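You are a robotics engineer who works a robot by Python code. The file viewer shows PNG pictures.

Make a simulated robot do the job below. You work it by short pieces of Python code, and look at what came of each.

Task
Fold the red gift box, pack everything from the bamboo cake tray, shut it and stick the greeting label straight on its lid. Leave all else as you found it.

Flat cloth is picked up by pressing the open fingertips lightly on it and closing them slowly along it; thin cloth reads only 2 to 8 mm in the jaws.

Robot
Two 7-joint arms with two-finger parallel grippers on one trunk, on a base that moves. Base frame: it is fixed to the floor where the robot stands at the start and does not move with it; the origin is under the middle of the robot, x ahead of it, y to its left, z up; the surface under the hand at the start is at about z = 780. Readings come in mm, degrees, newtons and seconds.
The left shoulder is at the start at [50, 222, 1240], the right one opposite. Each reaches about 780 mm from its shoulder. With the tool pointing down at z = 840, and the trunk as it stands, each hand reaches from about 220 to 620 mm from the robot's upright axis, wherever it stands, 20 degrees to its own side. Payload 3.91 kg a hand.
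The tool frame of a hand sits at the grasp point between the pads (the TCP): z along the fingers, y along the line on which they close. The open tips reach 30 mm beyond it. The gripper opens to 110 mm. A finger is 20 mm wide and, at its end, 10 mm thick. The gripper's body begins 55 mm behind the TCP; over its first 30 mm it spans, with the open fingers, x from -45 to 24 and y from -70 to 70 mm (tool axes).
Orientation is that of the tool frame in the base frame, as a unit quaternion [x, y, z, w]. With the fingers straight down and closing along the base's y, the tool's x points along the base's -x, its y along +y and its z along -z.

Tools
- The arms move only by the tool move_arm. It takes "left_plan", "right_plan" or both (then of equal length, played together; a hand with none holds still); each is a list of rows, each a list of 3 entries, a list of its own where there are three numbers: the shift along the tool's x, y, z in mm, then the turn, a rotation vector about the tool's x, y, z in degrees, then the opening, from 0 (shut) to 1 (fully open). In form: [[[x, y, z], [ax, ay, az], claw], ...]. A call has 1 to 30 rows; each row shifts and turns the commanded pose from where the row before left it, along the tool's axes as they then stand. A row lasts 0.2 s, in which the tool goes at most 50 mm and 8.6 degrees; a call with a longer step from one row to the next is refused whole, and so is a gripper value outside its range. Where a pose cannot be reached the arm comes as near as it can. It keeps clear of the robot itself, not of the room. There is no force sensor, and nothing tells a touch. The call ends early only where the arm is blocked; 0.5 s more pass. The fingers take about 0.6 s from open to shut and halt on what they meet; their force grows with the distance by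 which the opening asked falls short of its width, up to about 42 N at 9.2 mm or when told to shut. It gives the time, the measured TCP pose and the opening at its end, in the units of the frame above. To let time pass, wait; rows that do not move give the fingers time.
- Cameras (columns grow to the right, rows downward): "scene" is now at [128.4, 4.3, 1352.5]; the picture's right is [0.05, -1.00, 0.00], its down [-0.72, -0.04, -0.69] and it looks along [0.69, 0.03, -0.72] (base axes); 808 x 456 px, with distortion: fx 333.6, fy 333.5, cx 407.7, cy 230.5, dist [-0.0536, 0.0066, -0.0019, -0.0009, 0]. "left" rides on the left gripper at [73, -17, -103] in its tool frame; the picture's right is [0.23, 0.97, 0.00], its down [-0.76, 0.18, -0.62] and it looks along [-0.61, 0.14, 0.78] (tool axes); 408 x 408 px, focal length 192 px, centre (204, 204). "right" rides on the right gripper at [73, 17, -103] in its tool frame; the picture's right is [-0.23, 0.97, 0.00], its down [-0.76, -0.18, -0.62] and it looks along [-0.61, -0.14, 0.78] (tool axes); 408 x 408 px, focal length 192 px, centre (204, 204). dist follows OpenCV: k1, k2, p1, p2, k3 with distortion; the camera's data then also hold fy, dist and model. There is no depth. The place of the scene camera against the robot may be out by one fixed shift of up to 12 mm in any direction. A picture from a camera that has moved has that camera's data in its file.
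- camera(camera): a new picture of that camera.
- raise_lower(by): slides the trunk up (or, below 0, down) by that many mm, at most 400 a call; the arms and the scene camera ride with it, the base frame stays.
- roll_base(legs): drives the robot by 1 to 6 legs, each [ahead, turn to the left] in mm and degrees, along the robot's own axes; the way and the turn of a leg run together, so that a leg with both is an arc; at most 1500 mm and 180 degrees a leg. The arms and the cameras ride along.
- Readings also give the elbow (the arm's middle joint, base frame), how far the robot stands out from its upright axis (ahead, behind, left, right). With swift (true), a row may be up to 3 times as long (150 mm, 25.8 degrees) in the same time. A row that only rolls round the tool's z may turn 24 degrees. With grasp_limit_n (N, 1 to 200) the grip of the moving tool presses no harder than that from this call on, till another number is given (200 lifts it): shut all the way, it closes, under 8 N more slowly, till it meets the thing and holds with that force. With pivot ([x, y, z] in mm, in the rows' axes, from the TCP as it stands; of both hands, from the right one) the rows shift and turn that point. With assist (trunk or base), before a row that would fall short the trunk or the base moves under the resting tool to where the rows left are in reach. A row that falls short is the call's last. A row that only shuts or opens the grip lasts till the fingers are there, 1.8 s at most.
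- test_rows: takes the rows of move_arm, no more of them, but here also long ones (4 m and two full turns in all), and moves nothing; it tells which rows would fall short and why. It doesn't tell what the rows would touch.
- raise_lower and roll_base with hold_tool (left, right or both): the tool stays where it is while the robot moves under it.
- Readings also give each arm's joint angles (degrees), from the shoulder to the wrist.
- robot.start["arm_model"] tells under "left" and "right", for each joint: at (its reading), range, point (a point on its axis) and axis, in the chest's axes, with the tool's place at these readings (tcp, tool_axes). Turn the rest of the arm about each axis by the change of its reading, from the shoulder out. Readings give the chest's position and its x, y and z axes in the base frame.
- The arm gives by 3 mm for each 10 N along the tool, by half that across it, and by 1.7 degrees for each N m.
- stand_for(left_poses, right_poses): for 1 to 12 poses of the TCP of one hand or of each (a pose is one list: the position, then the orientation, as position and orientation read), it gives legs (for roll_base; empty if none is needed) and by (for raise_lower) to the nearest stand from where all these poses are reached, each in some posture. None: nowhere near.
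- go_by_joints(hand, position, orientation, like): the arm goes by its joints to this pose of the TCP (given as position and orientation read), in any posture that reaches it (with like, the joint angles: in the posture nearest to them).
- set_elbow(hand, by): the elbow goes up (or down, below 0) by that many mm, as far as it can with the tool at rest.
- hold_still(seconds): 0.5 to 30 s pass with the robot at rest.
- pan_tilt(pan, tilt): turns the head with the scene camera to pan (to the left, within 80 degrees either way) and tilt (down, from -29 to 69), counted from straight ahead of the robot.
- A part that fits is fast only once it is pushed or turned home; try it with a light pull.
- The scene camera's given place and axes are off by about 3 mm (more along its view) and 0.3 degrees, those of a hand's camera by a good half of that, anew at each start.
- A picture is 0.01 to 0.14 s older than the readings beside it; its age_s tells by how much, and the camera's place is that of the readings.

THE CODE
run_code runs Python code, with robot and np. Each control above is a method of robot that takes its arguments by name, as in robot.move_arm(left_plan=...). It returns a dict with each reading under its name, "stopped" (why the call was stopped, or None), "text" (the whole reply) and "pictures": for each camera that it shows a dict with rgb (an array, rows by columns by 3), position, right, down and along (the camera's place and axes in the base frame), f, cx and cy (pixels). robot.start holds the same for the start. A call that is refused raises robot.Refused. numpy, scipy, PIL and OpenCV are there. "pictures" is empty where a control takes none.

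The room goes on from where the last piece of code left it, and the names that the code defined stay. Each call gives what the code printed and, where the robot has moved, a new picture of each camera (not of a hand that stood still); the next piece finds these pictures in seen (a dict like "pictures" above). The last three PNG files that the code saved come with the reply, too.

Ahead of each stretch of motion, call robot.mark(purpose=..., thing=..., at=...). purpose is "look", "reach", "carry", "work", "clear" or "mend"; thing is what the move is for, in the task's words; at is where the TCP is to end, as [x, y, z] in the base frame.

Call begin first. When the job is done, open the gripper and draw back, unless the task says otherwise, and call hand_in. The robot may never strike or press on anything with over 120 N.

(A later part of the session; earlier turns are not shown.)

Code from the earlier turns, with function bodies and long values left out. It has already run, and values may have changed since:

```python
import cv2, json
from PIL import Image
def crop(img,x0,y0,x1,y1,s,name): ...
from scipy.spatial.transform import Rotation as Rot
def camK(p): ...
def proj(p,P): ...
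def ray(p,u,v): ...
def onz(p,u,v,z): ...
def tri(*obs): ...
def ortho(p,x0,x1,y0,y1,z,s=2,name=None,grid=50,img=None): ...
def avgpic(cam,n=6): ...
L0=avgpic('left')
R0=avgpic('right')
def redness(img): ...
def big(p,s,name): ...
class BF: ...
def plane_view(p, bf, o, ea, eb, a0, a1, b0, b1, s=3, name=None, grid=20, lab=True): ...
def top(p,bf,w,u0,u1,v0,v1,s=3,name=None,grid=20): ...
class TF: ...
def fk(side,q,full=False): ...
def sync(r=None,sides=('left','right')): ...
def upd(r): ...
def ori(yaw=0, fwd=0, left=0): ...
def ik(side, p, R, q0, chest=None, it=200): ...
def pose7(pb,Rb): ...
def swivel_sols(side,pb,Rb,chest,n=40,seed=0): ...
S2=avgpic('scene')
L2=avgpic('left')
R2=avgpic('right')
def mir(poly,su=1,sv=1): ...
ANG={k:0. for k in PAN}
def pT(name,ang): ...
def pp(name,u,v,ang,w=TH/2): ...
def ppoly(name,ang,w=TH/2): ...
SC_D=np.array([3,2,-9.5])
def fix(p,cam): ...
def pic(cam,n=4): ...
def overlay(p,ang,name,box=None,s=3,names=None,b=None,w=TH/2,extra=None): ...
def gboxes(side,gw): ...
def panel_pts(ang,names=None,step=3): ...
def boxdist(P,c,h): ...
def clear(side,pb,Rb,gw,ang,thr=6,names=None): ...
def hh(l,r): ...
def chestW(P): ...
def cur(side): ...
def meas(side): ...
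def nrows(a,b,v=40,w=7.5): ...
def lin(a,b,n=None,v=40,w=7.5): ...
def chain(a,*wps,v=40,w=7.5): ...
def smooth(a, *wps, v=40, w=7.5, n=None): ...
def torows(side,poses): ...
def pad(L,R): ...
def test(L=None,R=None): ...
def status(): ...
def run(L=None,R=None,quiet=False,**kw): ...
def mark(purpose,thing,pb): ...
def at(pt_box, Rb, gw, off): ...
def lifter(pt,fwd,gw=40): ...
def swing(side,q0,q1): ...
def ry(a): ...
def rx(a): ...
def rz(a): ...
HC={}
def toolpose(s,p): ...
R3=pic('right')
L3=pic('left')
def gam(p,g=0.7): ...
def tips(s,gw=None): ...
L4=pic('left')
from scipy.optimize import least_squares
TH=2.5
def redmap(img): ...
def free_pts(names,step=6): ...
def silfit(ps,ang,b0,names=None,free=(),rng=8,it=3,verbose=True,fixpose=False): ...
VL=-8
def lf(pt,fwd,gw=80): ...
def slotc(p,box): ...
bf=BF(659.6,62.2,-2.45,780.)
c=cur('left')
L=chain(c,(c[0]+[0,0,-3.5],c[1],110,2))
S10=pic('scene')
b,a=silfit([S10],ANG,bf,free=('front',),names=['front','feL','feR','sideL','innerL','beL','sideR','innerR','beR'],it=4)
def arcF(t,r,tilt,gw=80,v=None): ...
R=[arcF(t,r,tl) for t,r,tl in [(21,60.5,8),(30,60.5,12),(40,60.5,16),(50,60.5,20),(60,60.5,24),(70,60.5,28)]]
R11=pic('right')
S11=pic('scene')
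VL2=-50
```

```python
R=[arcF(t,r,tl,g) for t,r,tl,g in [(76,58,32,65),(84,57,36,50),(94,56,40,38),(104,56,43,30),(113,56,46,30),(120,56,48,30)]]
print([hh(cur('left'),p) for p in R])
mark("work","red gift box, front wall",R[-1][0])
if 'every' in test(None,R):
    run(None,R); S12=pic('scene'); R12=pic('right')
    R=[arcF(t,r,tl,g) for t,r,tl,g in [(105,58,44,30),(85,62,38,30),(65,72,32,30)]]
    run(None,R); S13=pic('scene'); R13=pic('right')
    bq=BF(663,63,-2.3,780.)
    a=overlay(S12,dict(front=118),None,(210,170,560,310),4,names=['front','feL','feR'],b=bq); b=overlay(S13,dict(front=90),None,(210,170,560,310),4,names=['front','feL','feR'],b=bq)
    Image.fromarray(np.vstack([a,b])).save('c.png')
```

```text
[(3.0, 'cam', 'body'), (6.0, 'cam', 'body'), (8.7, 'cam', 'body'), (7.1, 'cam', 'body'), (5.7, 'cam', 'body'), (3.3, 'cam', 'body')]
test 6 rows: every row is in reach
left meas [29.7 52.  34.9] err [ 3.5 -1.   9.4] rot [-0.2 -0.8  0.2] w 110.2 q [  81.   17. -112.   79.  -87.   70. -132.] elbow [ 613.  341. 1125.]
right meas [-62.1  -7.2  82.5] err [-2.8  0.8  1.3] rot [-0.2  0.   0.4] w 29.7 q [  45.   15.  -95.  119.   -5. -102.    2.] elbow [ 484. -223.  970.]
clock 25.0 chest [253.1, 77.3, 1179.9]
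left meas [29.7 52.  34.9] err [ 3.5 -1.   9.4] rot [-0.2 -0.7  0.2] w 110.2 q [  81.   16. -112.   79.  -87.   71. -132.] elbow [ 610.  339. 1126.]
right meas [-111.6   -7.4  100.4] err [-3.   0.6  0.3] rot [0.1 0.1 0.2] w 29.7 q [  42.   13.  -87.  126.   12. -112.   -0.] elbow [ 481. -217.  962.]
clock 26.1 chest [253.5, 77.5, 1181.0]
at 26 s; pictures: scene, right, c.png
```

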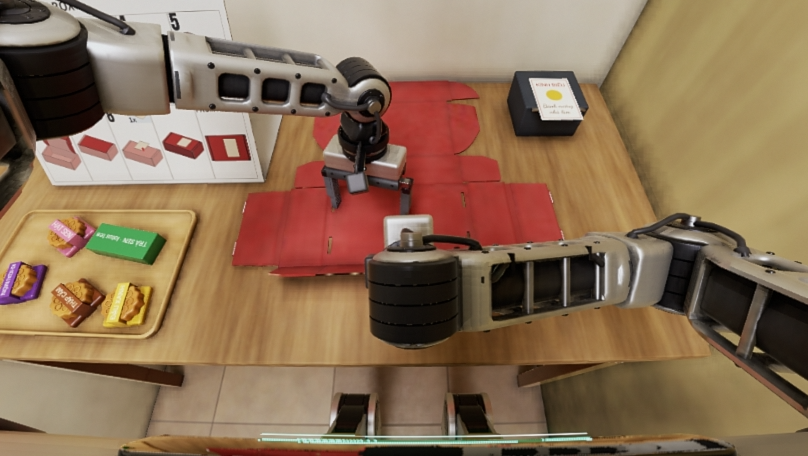

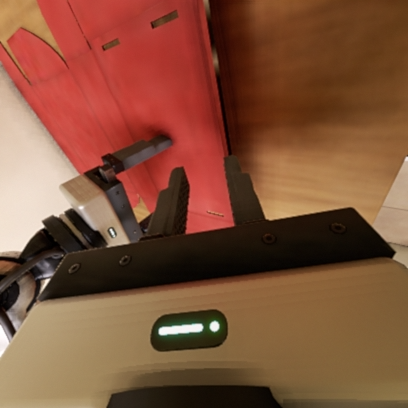

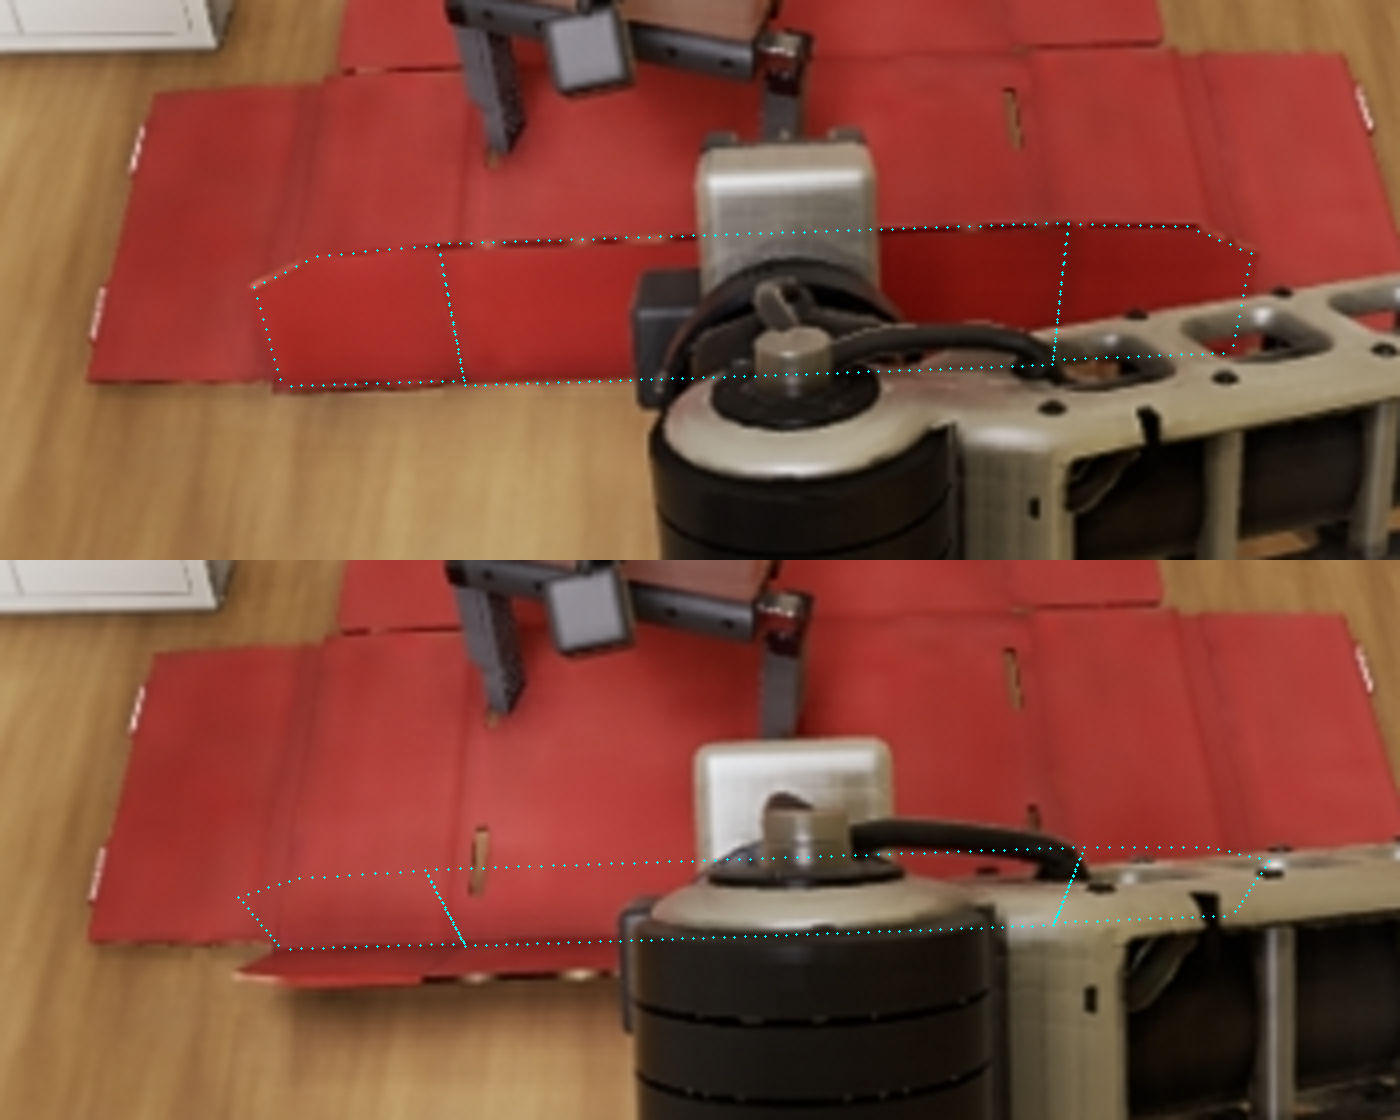

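```python
bf=BF(661.8,62.2,-2.3,780.)
def tipcorners(gw,fing=(1,-1),zs=(30,22)):
    return np.array([[x,s*(gw/2+y),z] for s in fing for x in(-10,10) for y in(0,10) for z in zs],float)
def touch(name,uv,ang,Rb,gw,fing=(1,-1),ref=None,face=-1,gap=0):
    # pose so that the fingertip(s) touch the panel's outer (face=-1) or inner (+1) side near flat point uv
    Rp,t=pT(name,ang); n=Rp@np.array([0,0,face]); P=Rp@np.array([uv[0],uv[1],TH/2+face*TH/2])+t
    C=Rb.apply(tipcorners(gw,fing)); d=C@n
    wgt=np.exp(-(d-d.min())/1.5); c=(C*wgt[:,None]).sum(0)/wgt.sum() if ref is None else Rb.apply(ref)
    p=P-c; p=p+n*(gap-((p+C-P)@n).min())
    return (p,Rb,gw)
def fw(t,r,tilt,gw,gap=0): return touch('front',(-77-r,VL),dict(front=t),ori(90,tilt),gw,fing=(1,),gap=gap)
R=[fw(48,68,32,30,4),fw(54,56,32,30,1),fw(70,55,34,24),fw(88,55,37,18),fw(106,55,40,12),fw(124,54,43,6),fw(140,53,45,0),fw(154,52,46,0),fw(164,52,46,0),fw(172,52,46,0),fw(172,52,46,0)]
print(cur('right')[0].round())
for p in R: print(p[0].round(),hh(cur('left'),p))
print(clear('left',*meas('left'),dict(front=172),thr=12))
test(None,R)
```

```text
[-111.   -8.  100.]
[-127.   -8.   77.] (42.4, 'cam', 'body')
[-113.   -8.   74.] (28.1, 'cam', 'body')
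[-103.   -8.   83.] (23.2, 'cam', 'body')
[-91.  -8.  85.] (15.7, 'cam', 'body')
[-78.  -8.  81.] (6.6, 'cam', 'body')
[-65.  -8.  72.] (3.5, 'cam', 'body')
[-54.  -8.  62.] (1.5, 'cam', 'body')
[-46.  -8.  53.] (0.2, 'cam', 'body')
[-42.  -8.  45.] (-1.3, 'cam', 'body')
[-40.  -8.  38.] (0.6, 'cam', 'body')
[-40.  -8.  38.] (0.6, 'cam', 'body')
[('base', 'f+1', 1.2), ('base', 'f-1', 1.2), ('front', 'f-1', 5.9), ('sideL', 'f+1', 6.7), ('table', 'f+1', 3.6), ('table', 'f-1', 3.7)]
test 11 rows: every row is in reach
at 26 s; pictures: scene
```

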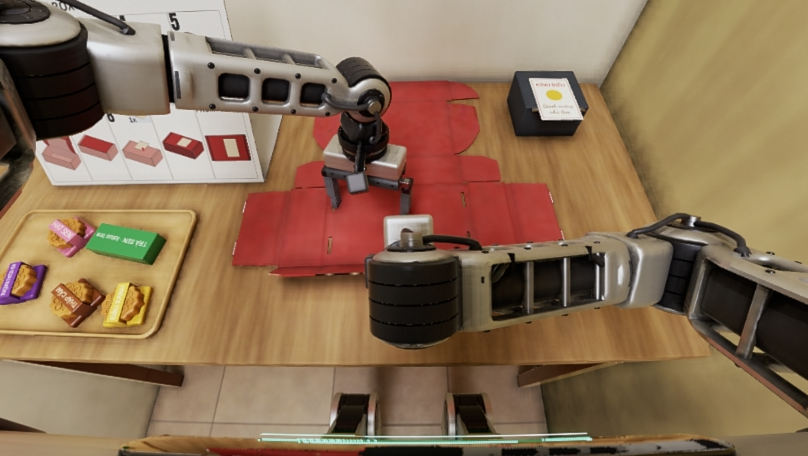

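```python
R=[lifter([-124,VL,67],32,30),fw(54,56,32,30,3),fw(70,55,34,24),fw(88,55,37,22),fw(106,55,40,20),fw(124,54,43,20),fw(140,53,45,20),fw(154,52,46,20),fw(164,52,46,20),fw(172,52,46,20),fw(172,52,46,20)]
print([hh(cur('left'),p)[0] for p in R])
mark("work","red gift box, front wall",R[-1][0])
run(None,R); S14=pic('scene'); R14=pic('right')
R=[fw(150,53,45,20),fw(125,55,42,20),fw(100,56,38,24),fw(75,58,34,30)]
run(None,R); S15=pic('scene'); R15=pic('right')
bq=BF(663,63,-2.3,780.)
a=overlay(S14,dict(front=170),None,(210,170,560,310),4,names=['front','feL','feR'],b=bq); b=overlay(S15,dict(front=90),None,(210,170,560,310),4,names=['front','feL','feR'],b=bq)
Image.fromarray(np.vstack([a,b])).save('d.png')
```

```text
[46.6, 29.5, 23.2, 14.5, 5.0, 1.8, -0.5, -2.2, -1.8, -3.6, -3.6]
left meas [27.1 52.3 34.8] err [ 3.  -0.5  9.3] rot [-0.2 -0.9  0. ] w 110.2 q [  81.   17. -112.   78.  -87.   70. -132.] elbow [ 613.  340. 1126.]
right meas [-39.7  -6.2  55.1] err [-6.3  1.8 10.2] rot [ 0.  -0.3  0.6] w 19.0 q [ 44.  16. -93. 112.  -3. -94.   1.] elbow [ 478. -228.  971.]
clock 28.7 chest [250.0, 78.1, 1180.4]
left meas [27.3 52.2 34.8] err [ 3.2 -0.6  9.3] rot [-0.1 -0.4  0.1] w 110.2 q [  81.   17. -112.   79.  -87.   71. -132.] elbow [ 611.  342. 1126.]
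right meas [-99.4  -8.7  88.1] err [-2.2 -0.7 -1. ] rot [-0.4  0.2  0.4] w 30.2 q [  42.   14.  -88.  123.   10. -108.   -2.] elbow [ 477. -218.  964.]
clock 30.9 chest [253.2, 77.7, 1181.4]
at 31 s; pictures: scene, right, d.png
```

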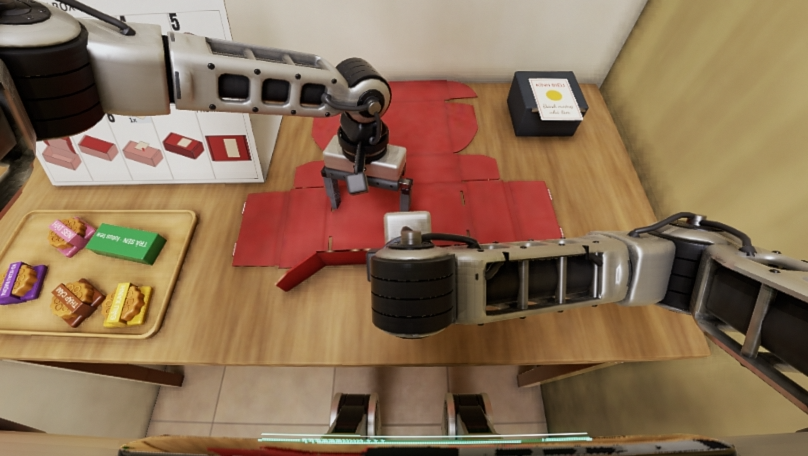

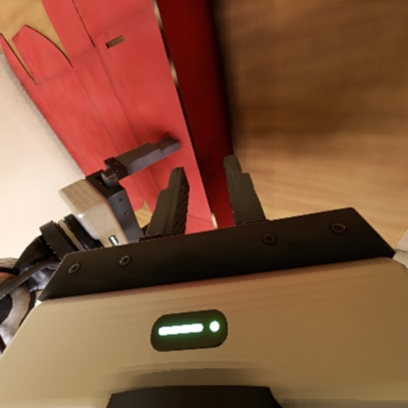

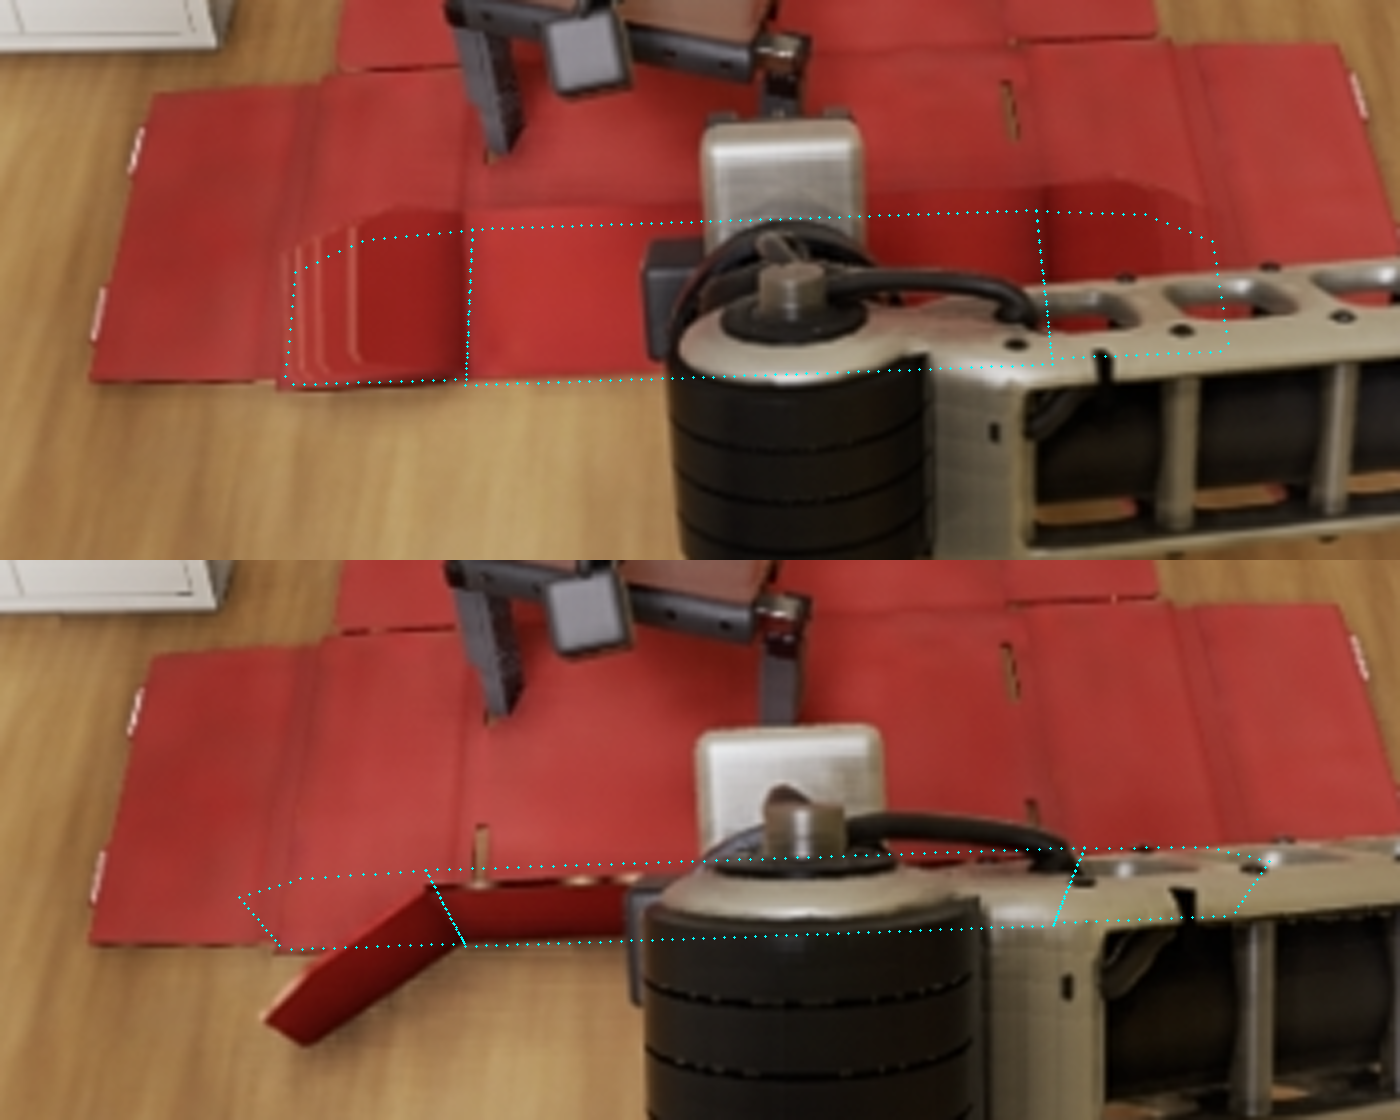

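```python
L15=pic('left')
bq,a=silfit([S15],dict(front=86,feL=-42),bq,names=['sideL','innerL','beL','sideR','innerR','beR','dustR','teR','tuck'],it=4)
ang=dict(front=86,feL=-42,feR=-20)
a=overlay(S15,ang,None,(240,220,400,310),8,names=['front','feL','feR'],b=bq); b=overlay(S14,dict(front=148,feL=-30),None,(240,200,400,290),8,names=['front','feL','feR'],b=bq)
Image.fromarray(np.vstack([a,b])).save('e.png')
a=overlay(gam(R15),ang,None,(0,0,408,240),3,names=['front','feR','base'],b=bq);b=overlay(gam(R14),dict(front=148),None,(0,0,408,240),3,names=['front','feR','base'],b=bq)
Image.fromarray(np.vstack([a,b])).save('f.png')
big(L15,3,'g.png')
```

```text
fit [668.32  60.79  -1.24] n [187] mad 1.25
at 31 s; pictures: e.png, f.png, g.png
```

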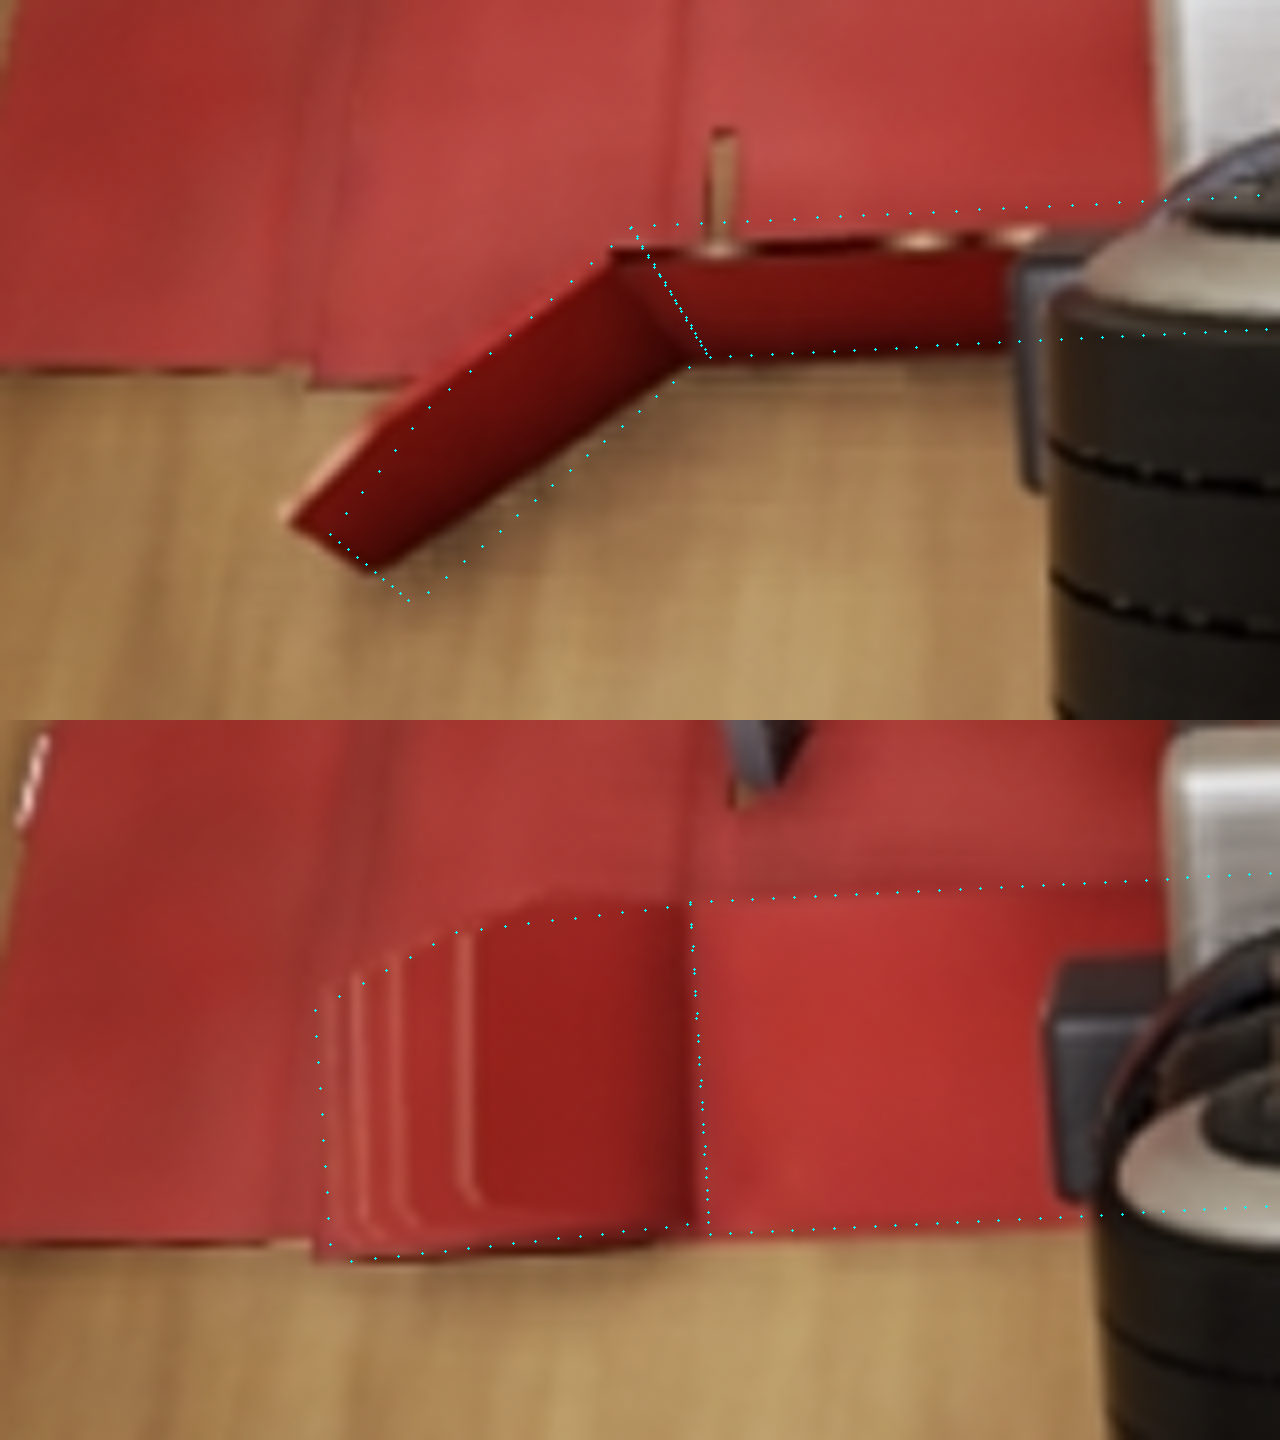

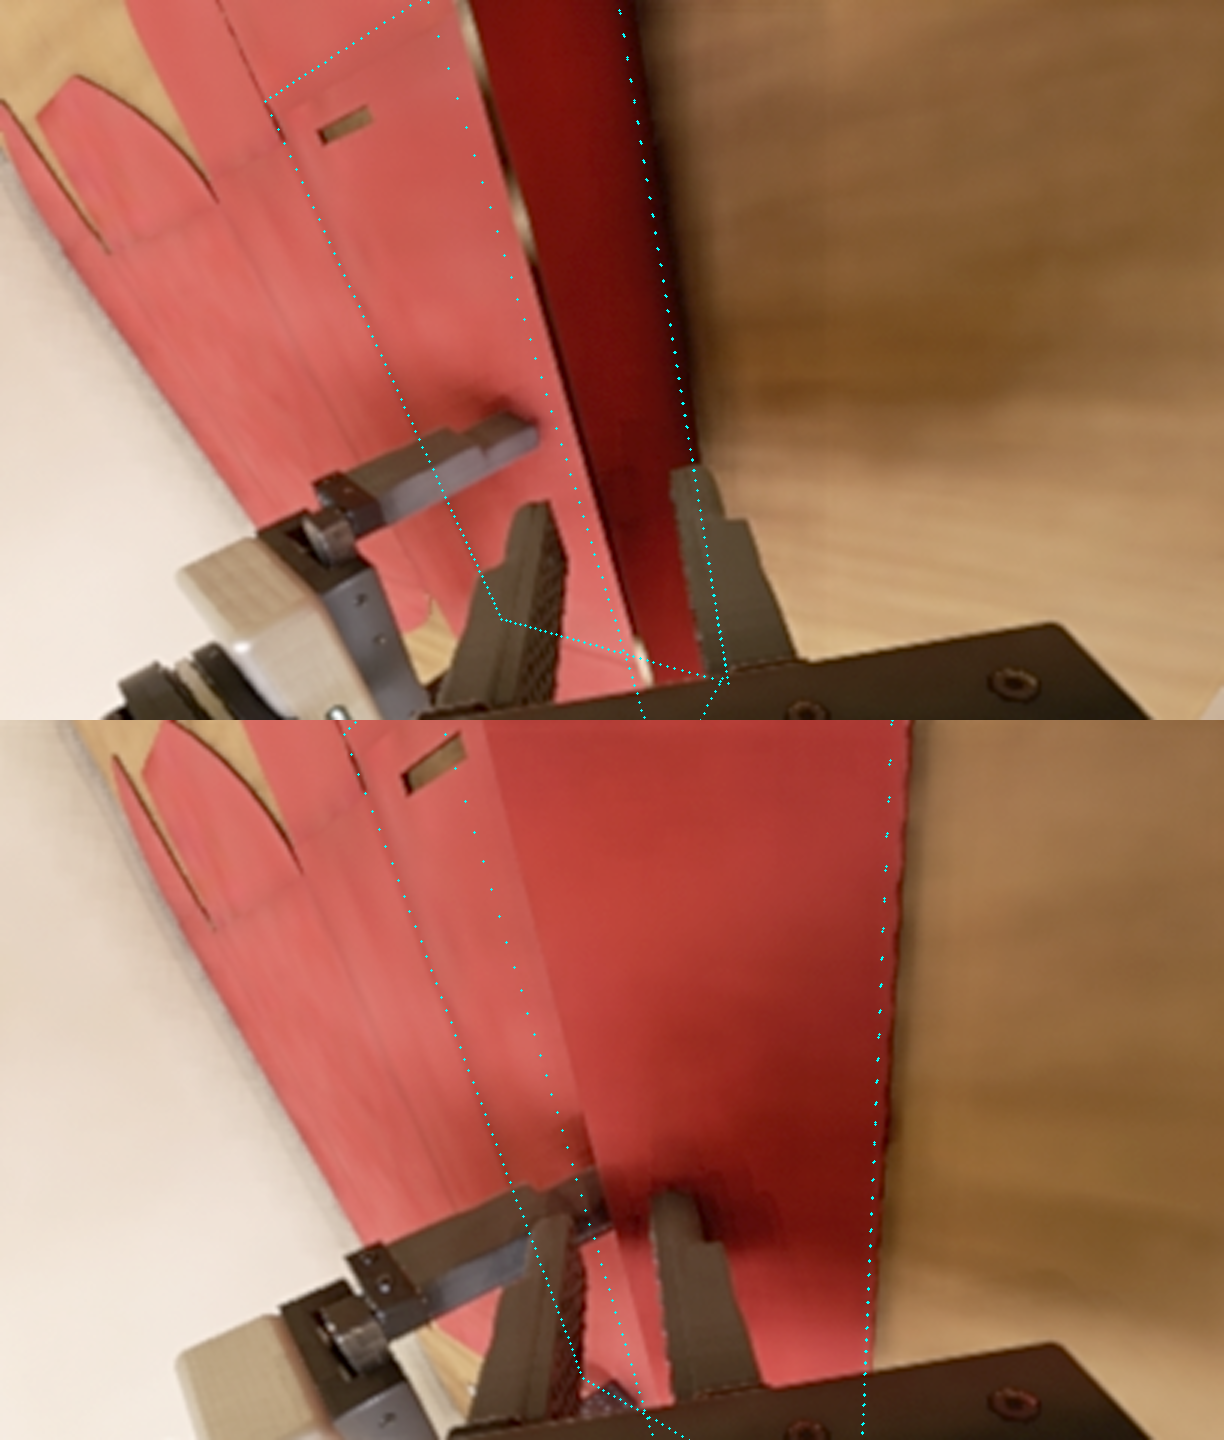

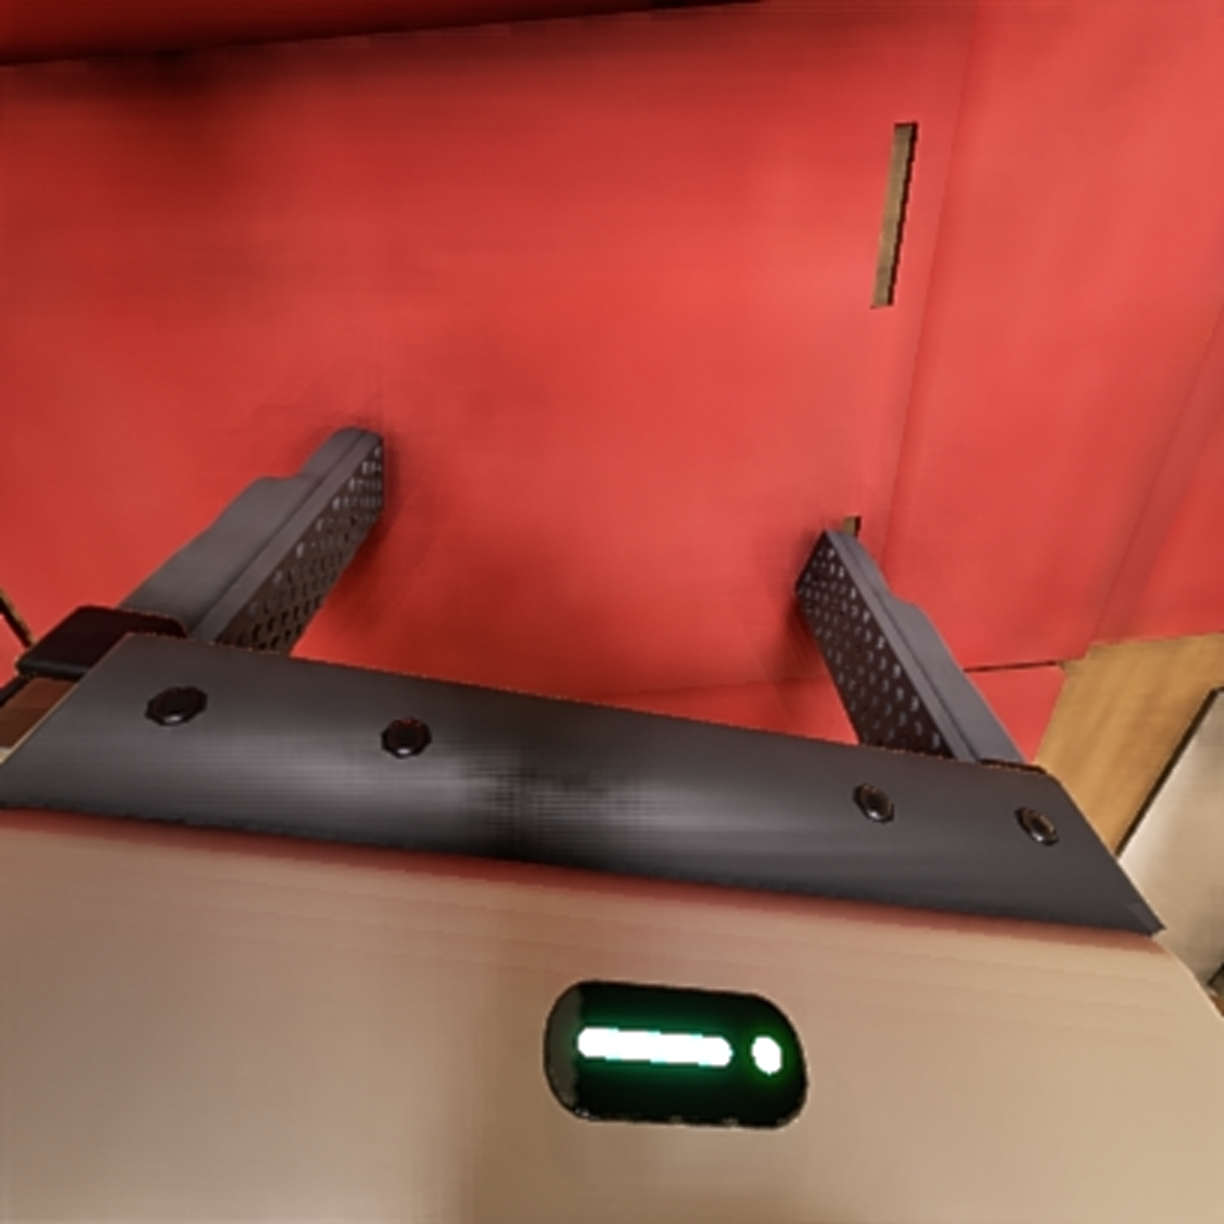

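```python
def zoom(p,cx,cy,r=22,s=12,g=0.6):
    x0,y0=int(cx-r),int(cy-r); im=cv2.resize(gam(p,g)['rgb'][y0:y0+2*r,x0:x0+2*r],None,fx=s,fy=s,interpolation=cv2.INTER_CUBIC)
    for x in range((x0//5+1)*5,x0+2*r,5):
        X=int((x-x0+0.5)*s); cv2.line(im,(X,0),(X,8),(0,0,255),1)
        if x%10==0: cv2.putText(im,str(x),(X-12,22),0,0.45,(0,0,255),1)
        for y in range((y0//5+1)*5,y0+2*r,5):
            Y=int((y-y0+0.5)*s); cv2.circle(im,(X,Y),1,(0,255,255),-1)
            if y%10==0 and x<x0+6: cv2.putText(im,str(y),(2,Y+4),0,0.45,(0,0,255),1)
    return im
Image.fromarray(np.vstack([np.hstack([zoom(R0,135,188),zoom(R0,283,156),zoom(R3,178,177)]),np.hstack([zoom(L0,124,155),zoom(L0,272,187),zoom(R3,233,166)])])).save('h.png')
```

```text
at 31 s; pictures: h.png
```

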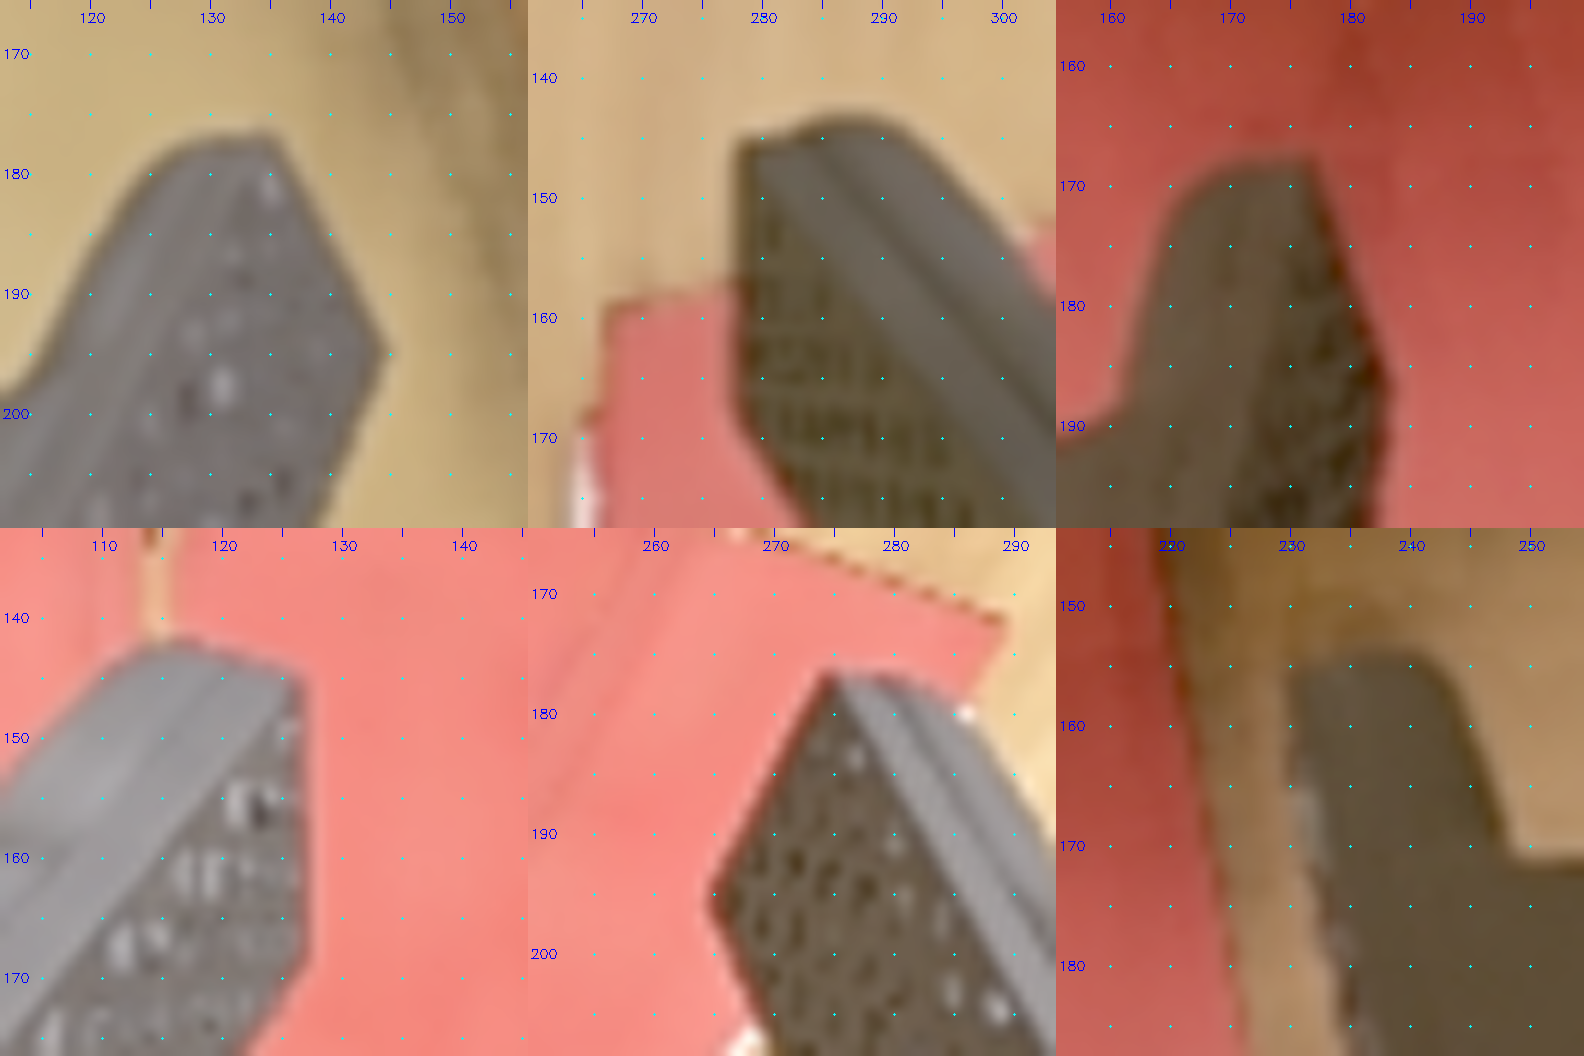

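```python
obsF={'right':[(109.9,-1,1,135.3,176.5),(109.9,-1,-1,144.7,194.7),(109.9,1,1,277.5,145),(109.9,1,-1,277.5,168.2),(39.6,-1,1,177,167.3),(39.6,-1,-1,183.7,187),(39.6,1,1,229.5,154.6)],
      'left':[(110.3,-1,1,126.8,145.3),(110.3,-1,-1,127.5,168.5),(110.3,1,1,273.7,176.5),(110.3,1,-1,264.3,195.5)]}
def camtool(s,t):
    M=HC[s][1].as_matrix(); return dict(position=HC[s][0]+t,right=M[:,0],down=M[:,1],along=M[:,2],f=191.6,cx=204.,cy=204.)
def resF(x):
    r=[]
    for i,s in enumerate(('left','right')):
        p=camtool(s,x[3*i:3*i+3])
        for gw,sy,sx,u,v in obsF[s]: r+=list(proj(p,[sx*x[7],sy*(gw/2+x[6]),30])-[u,v])
    return np.r_[r,x[:6]*0.1,(x[7]-10)*0.3]
s=least_squares(resF,np.r_[np.zeros(7),10]); print(s.x.round(2),s.fun.round(1))
HD={'left':s.x[:3],'right':s.x[3:6]}
def fix(p,cam):
    p=dict(p)
    if cam=='scene': p['position']=np.array(p['position'])+SC_D
    else:
        Rc=Rot.from_matrix(np.array([p['right'],p['down'],p['along']]).T); Rt=Rc*HC[cam][1].inv(); p['position']=np.array(p['position'])+Rt.apply(HD[cam])
    return p
def toolpose(s,p):
    Rc=Rot.from_matrix(np.array([p['right'],p['down'],p['along']]).T); Rt=Rc*HC[s][1].inv()
    return bf.B(np.array(p['position'])-Rt.apply(HC[s][0]+HD[s])), bf.R.inv()*Rt
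b0=BF(655.5,64.5,-4.0,780.)
Image.fromarray(np.hstack([top(fix(p,c),b0,2.5,-90,90,v0,v0+50,5,grid=10) for p,c,v0 in [(L0,'left',95),(L2,'left',95),(L3,'left',95),(L4,'left',95),(R0,'right',-140),(R2,'right',-140),(R3,'right',-140),(L2,'left',-140)]])).save('i.png')
```

```text
[-0.97  1.5   1.44  0.92 -1.88 -0.41  1.03  9.48] [ 0.2 -0.3 -0.1  0.   0.2  0.2 -0.4  0.2 -0.2 -0.6  0.2 -0.2  0.2  0.3
  0.  -0.  -0.4 -0.3  0.  -0.2  0.1  1.  -0.1  0.1  0.1  0.1 -0.2 -0.
 -0.2]
at 31 s; pictures: i.png
```

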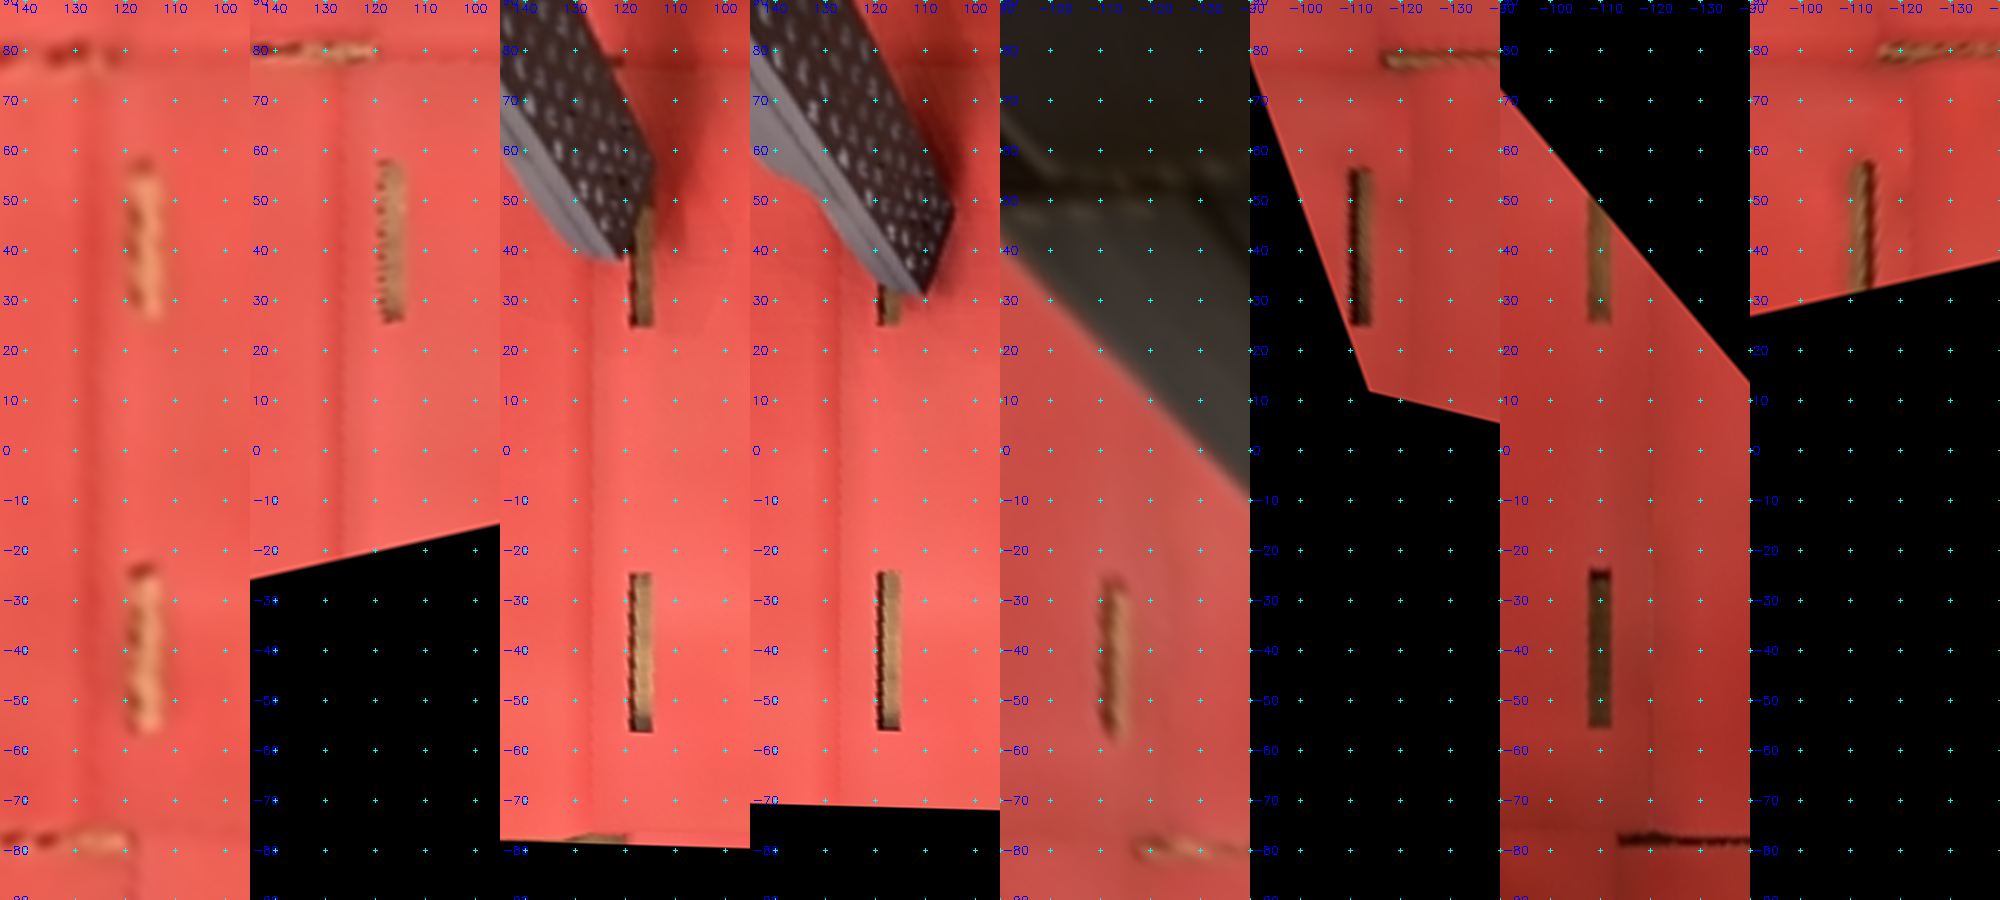

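```python
btrue=BF(655.9,67.0,-4.0,780.)
A0=dict(sideL=3,sideR=3)
for dz in (-9.5,-11,-12.5,-14,-15.5):
    SC_D=np.array([3,2,dz]); print(dz,end=' '); silfit([fix(S2,'scene')],A0,btrue,it=4)
```

```text
-9.5 fit [659.2   63.34  -3.78] n [300] mad 1.87
-11 fit [657.98  63.4   -3.78] n [289] mad 1.34
-12.5 fit [656.54  63.48  -3.8 ] n [290] mad 0.89
-14 fit [655.35  63.7   -3.81] n [281] mad 0.65
-15.5 fit [654.3   63.5   -3.75] n [278] mad 0.72
at 31 s; pictures: none, as the robot has not moved
```

```python
SC_D=np.array([4,5.4,-14.5])
ANG.update(front=84,feL=-38,feR=-38,sideL=3,sideR=3)
S15=pic('scene'); L15=pic('left')
bq,a=silfit([S15],ANG,bf,names=['sideL','innerL','beL','sideR','innerR','beR','dustR','teR','tuck'],it=4)
bf=BF(bq.o[0],bq.o[1],bq.yaw-0.2,780.)
overlay(S15,ANG,'a1.png',(210,150,570,310),4)
top(L15,bf,2.5,-80,100,-130,210,4,'a2.png',grid=10)
print(meas('left'))
def ear(side,name,phi,r,h,Rb,gw=0,gap=0,ang=None,fing=(1,-1)):
    a=dict(ang or ANG); a[name]=phi; sv=1 if name[-1]=='L' else -1; su=-1 if name[0]=='f' else 1
    return touch(name,(su*(77+h),sv*(116.5+r)),a,Rb,gw,gap=gap,fing=fing)
Re=ori(90,5,8)
for phi in (-70,-38,0,45,90,120,150):
    p=ear('right','feR',phi,50,25,Re); a=dict(ANG,feR=phi)
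    print(phi,p[0].round(),hh(meas('left'),p),clear('right',*p,a,thr=4))
```

```text
fit [665.01  63.42  -1.01] n [149] mad 0.81
(array([25.12926854, 50.42265434, 34.8       ]), Rotation.from_matrix(array([[-9.39302901e-01,  3.04690045e-01, -1.57715049e-01],
                            [ 3.00374543e-01,  9.52451354e-01,  5.11033446e-02],
                            [ 1.65786592e-01,  6.27934067e-04, -9.86161453e-01]])), 110.2)
-70 [-137. -125.   46.] (106.2, 'body', 'body') [('feR', 'f+1', 1.2), ('feR', 'F+1', 0.0), ('feR', 'f-1', -2.0), ('feR', 'F-1', -5.1)]
-38 [-124. -148.   48.] (115.8, 'body', 'body') [('feR', 'f-1', -1.1), ('feR', 'F-1', -5.4)]
0 [ -93. -171.   50.] (124.2, 'body', 'body') [('feR', 'f-1', -0.3), ('feR', 'F-1', -5.4)]
45 [ -58. -167.   54.] (109.1, 'body', 'body') [('feR', 'f-1', 0.5), ('feR', 'F-1', -0.7)]
90 [ -32. -132.   57.] (68.8, 'body', 'body') [('feR', 'f+1', 0.1), ('feR', 'f-1', 0.3)]
120 [ -29. -107.   57.] (44.2, 'body', 'body') [('feR', 'f+1', 0.7), ('feR', 'F+1', 1.8)]
150 [-46. -88.  55.] (30.4, 'body', 'body') [('feR', 'f+1', 0.4), ('feR', 'F+1', -0.9)]
at 31 s; pictures: a1.png, a2.png
```

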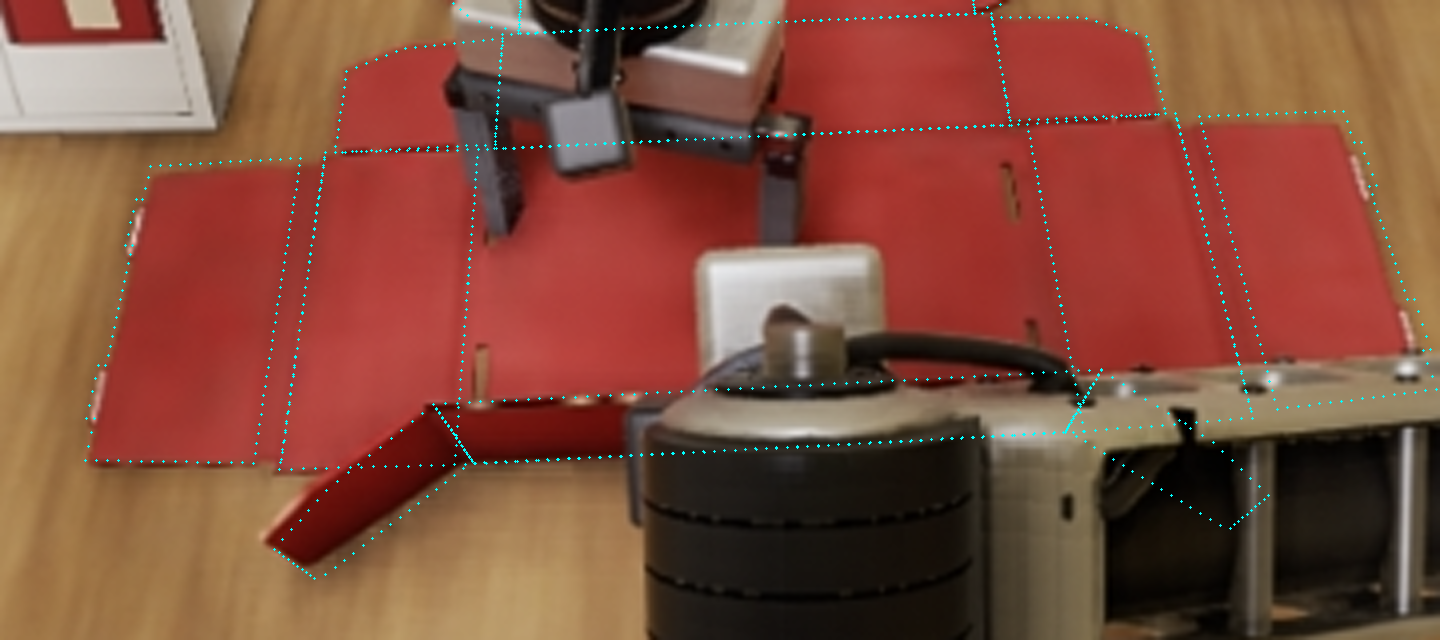

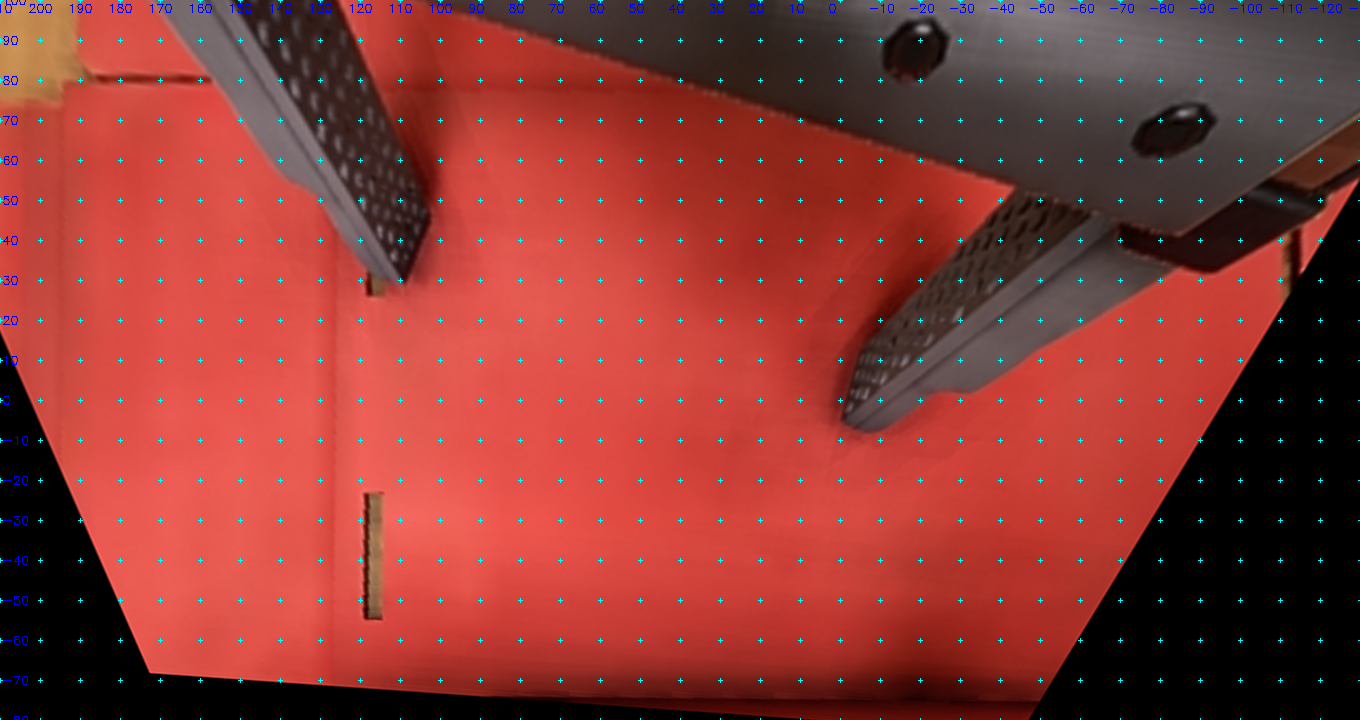

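```python
def shift_bf(du,dv,dyaw=0):
    global bf
    o=bf.W([du,dv,0]); bf=BF(o[0],o[1],bf.yaw+dyaw,780.)
shift_bf(1.3,2.2); ANG.update(front=85,sideL=1,sideR=1,feL=-33,feR=-33)
def Rear(phi,sv=-1,su=-1,lean=13,yaw=90):
    return ori(yaw,-su*lean*np.cos(np.radians(phi)),-sv*lean*np.sin(np.radians(phi)))
pre=(np.array([-150,-105,58.]),ori(90,15),0)
R=smooth(cur('right'),([-128,-20,90],ori(90,28),30),pre,v=35)
for p in R: print(p[0].round(),round(p[2]),clear('right',*p,dict(ANG,feR=-60),thr=6))
mark("reach","red gift box, right front ear",pre[0])
if 'every' in test(None,R): run(None,R)
R16=pic('right'); S16=pic('scene')
overlay(gam(R16),ANG,'b1.png',(0,0,408,240),3,names=['front','feR','base','sideR'])
```

```text
[-129.  -21.   90.] 29 []
[-140.  -41.   86.] 20 []
[-147.  -69.   75.] 10 []
[-150. -105.   58.] 0 []
test 4 rows: every row is in reach
left meas [23.8 48.2 34.8] err [ 3.1 -0.6  9.3] rot [-0.1 -0.4  0.1] w 110.2 q [  81.   17. -112.   79.  -87.   71. -132.] elbow [ 611.  342. 1126.]
right meas [-151.2 -104.5   57.7] err [-1.2  0.5 -0.3] rot [-0.2 -0.2 -0.1] w 0.2 q [  37.   36.  -80.  134.   27. -100.   -6.] elbow [ 425. -318.  979.]
clock 32.8 chest [253.2, 77.7, 1181.0]
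at 33 s; pictures: scene, right, b1.png
```

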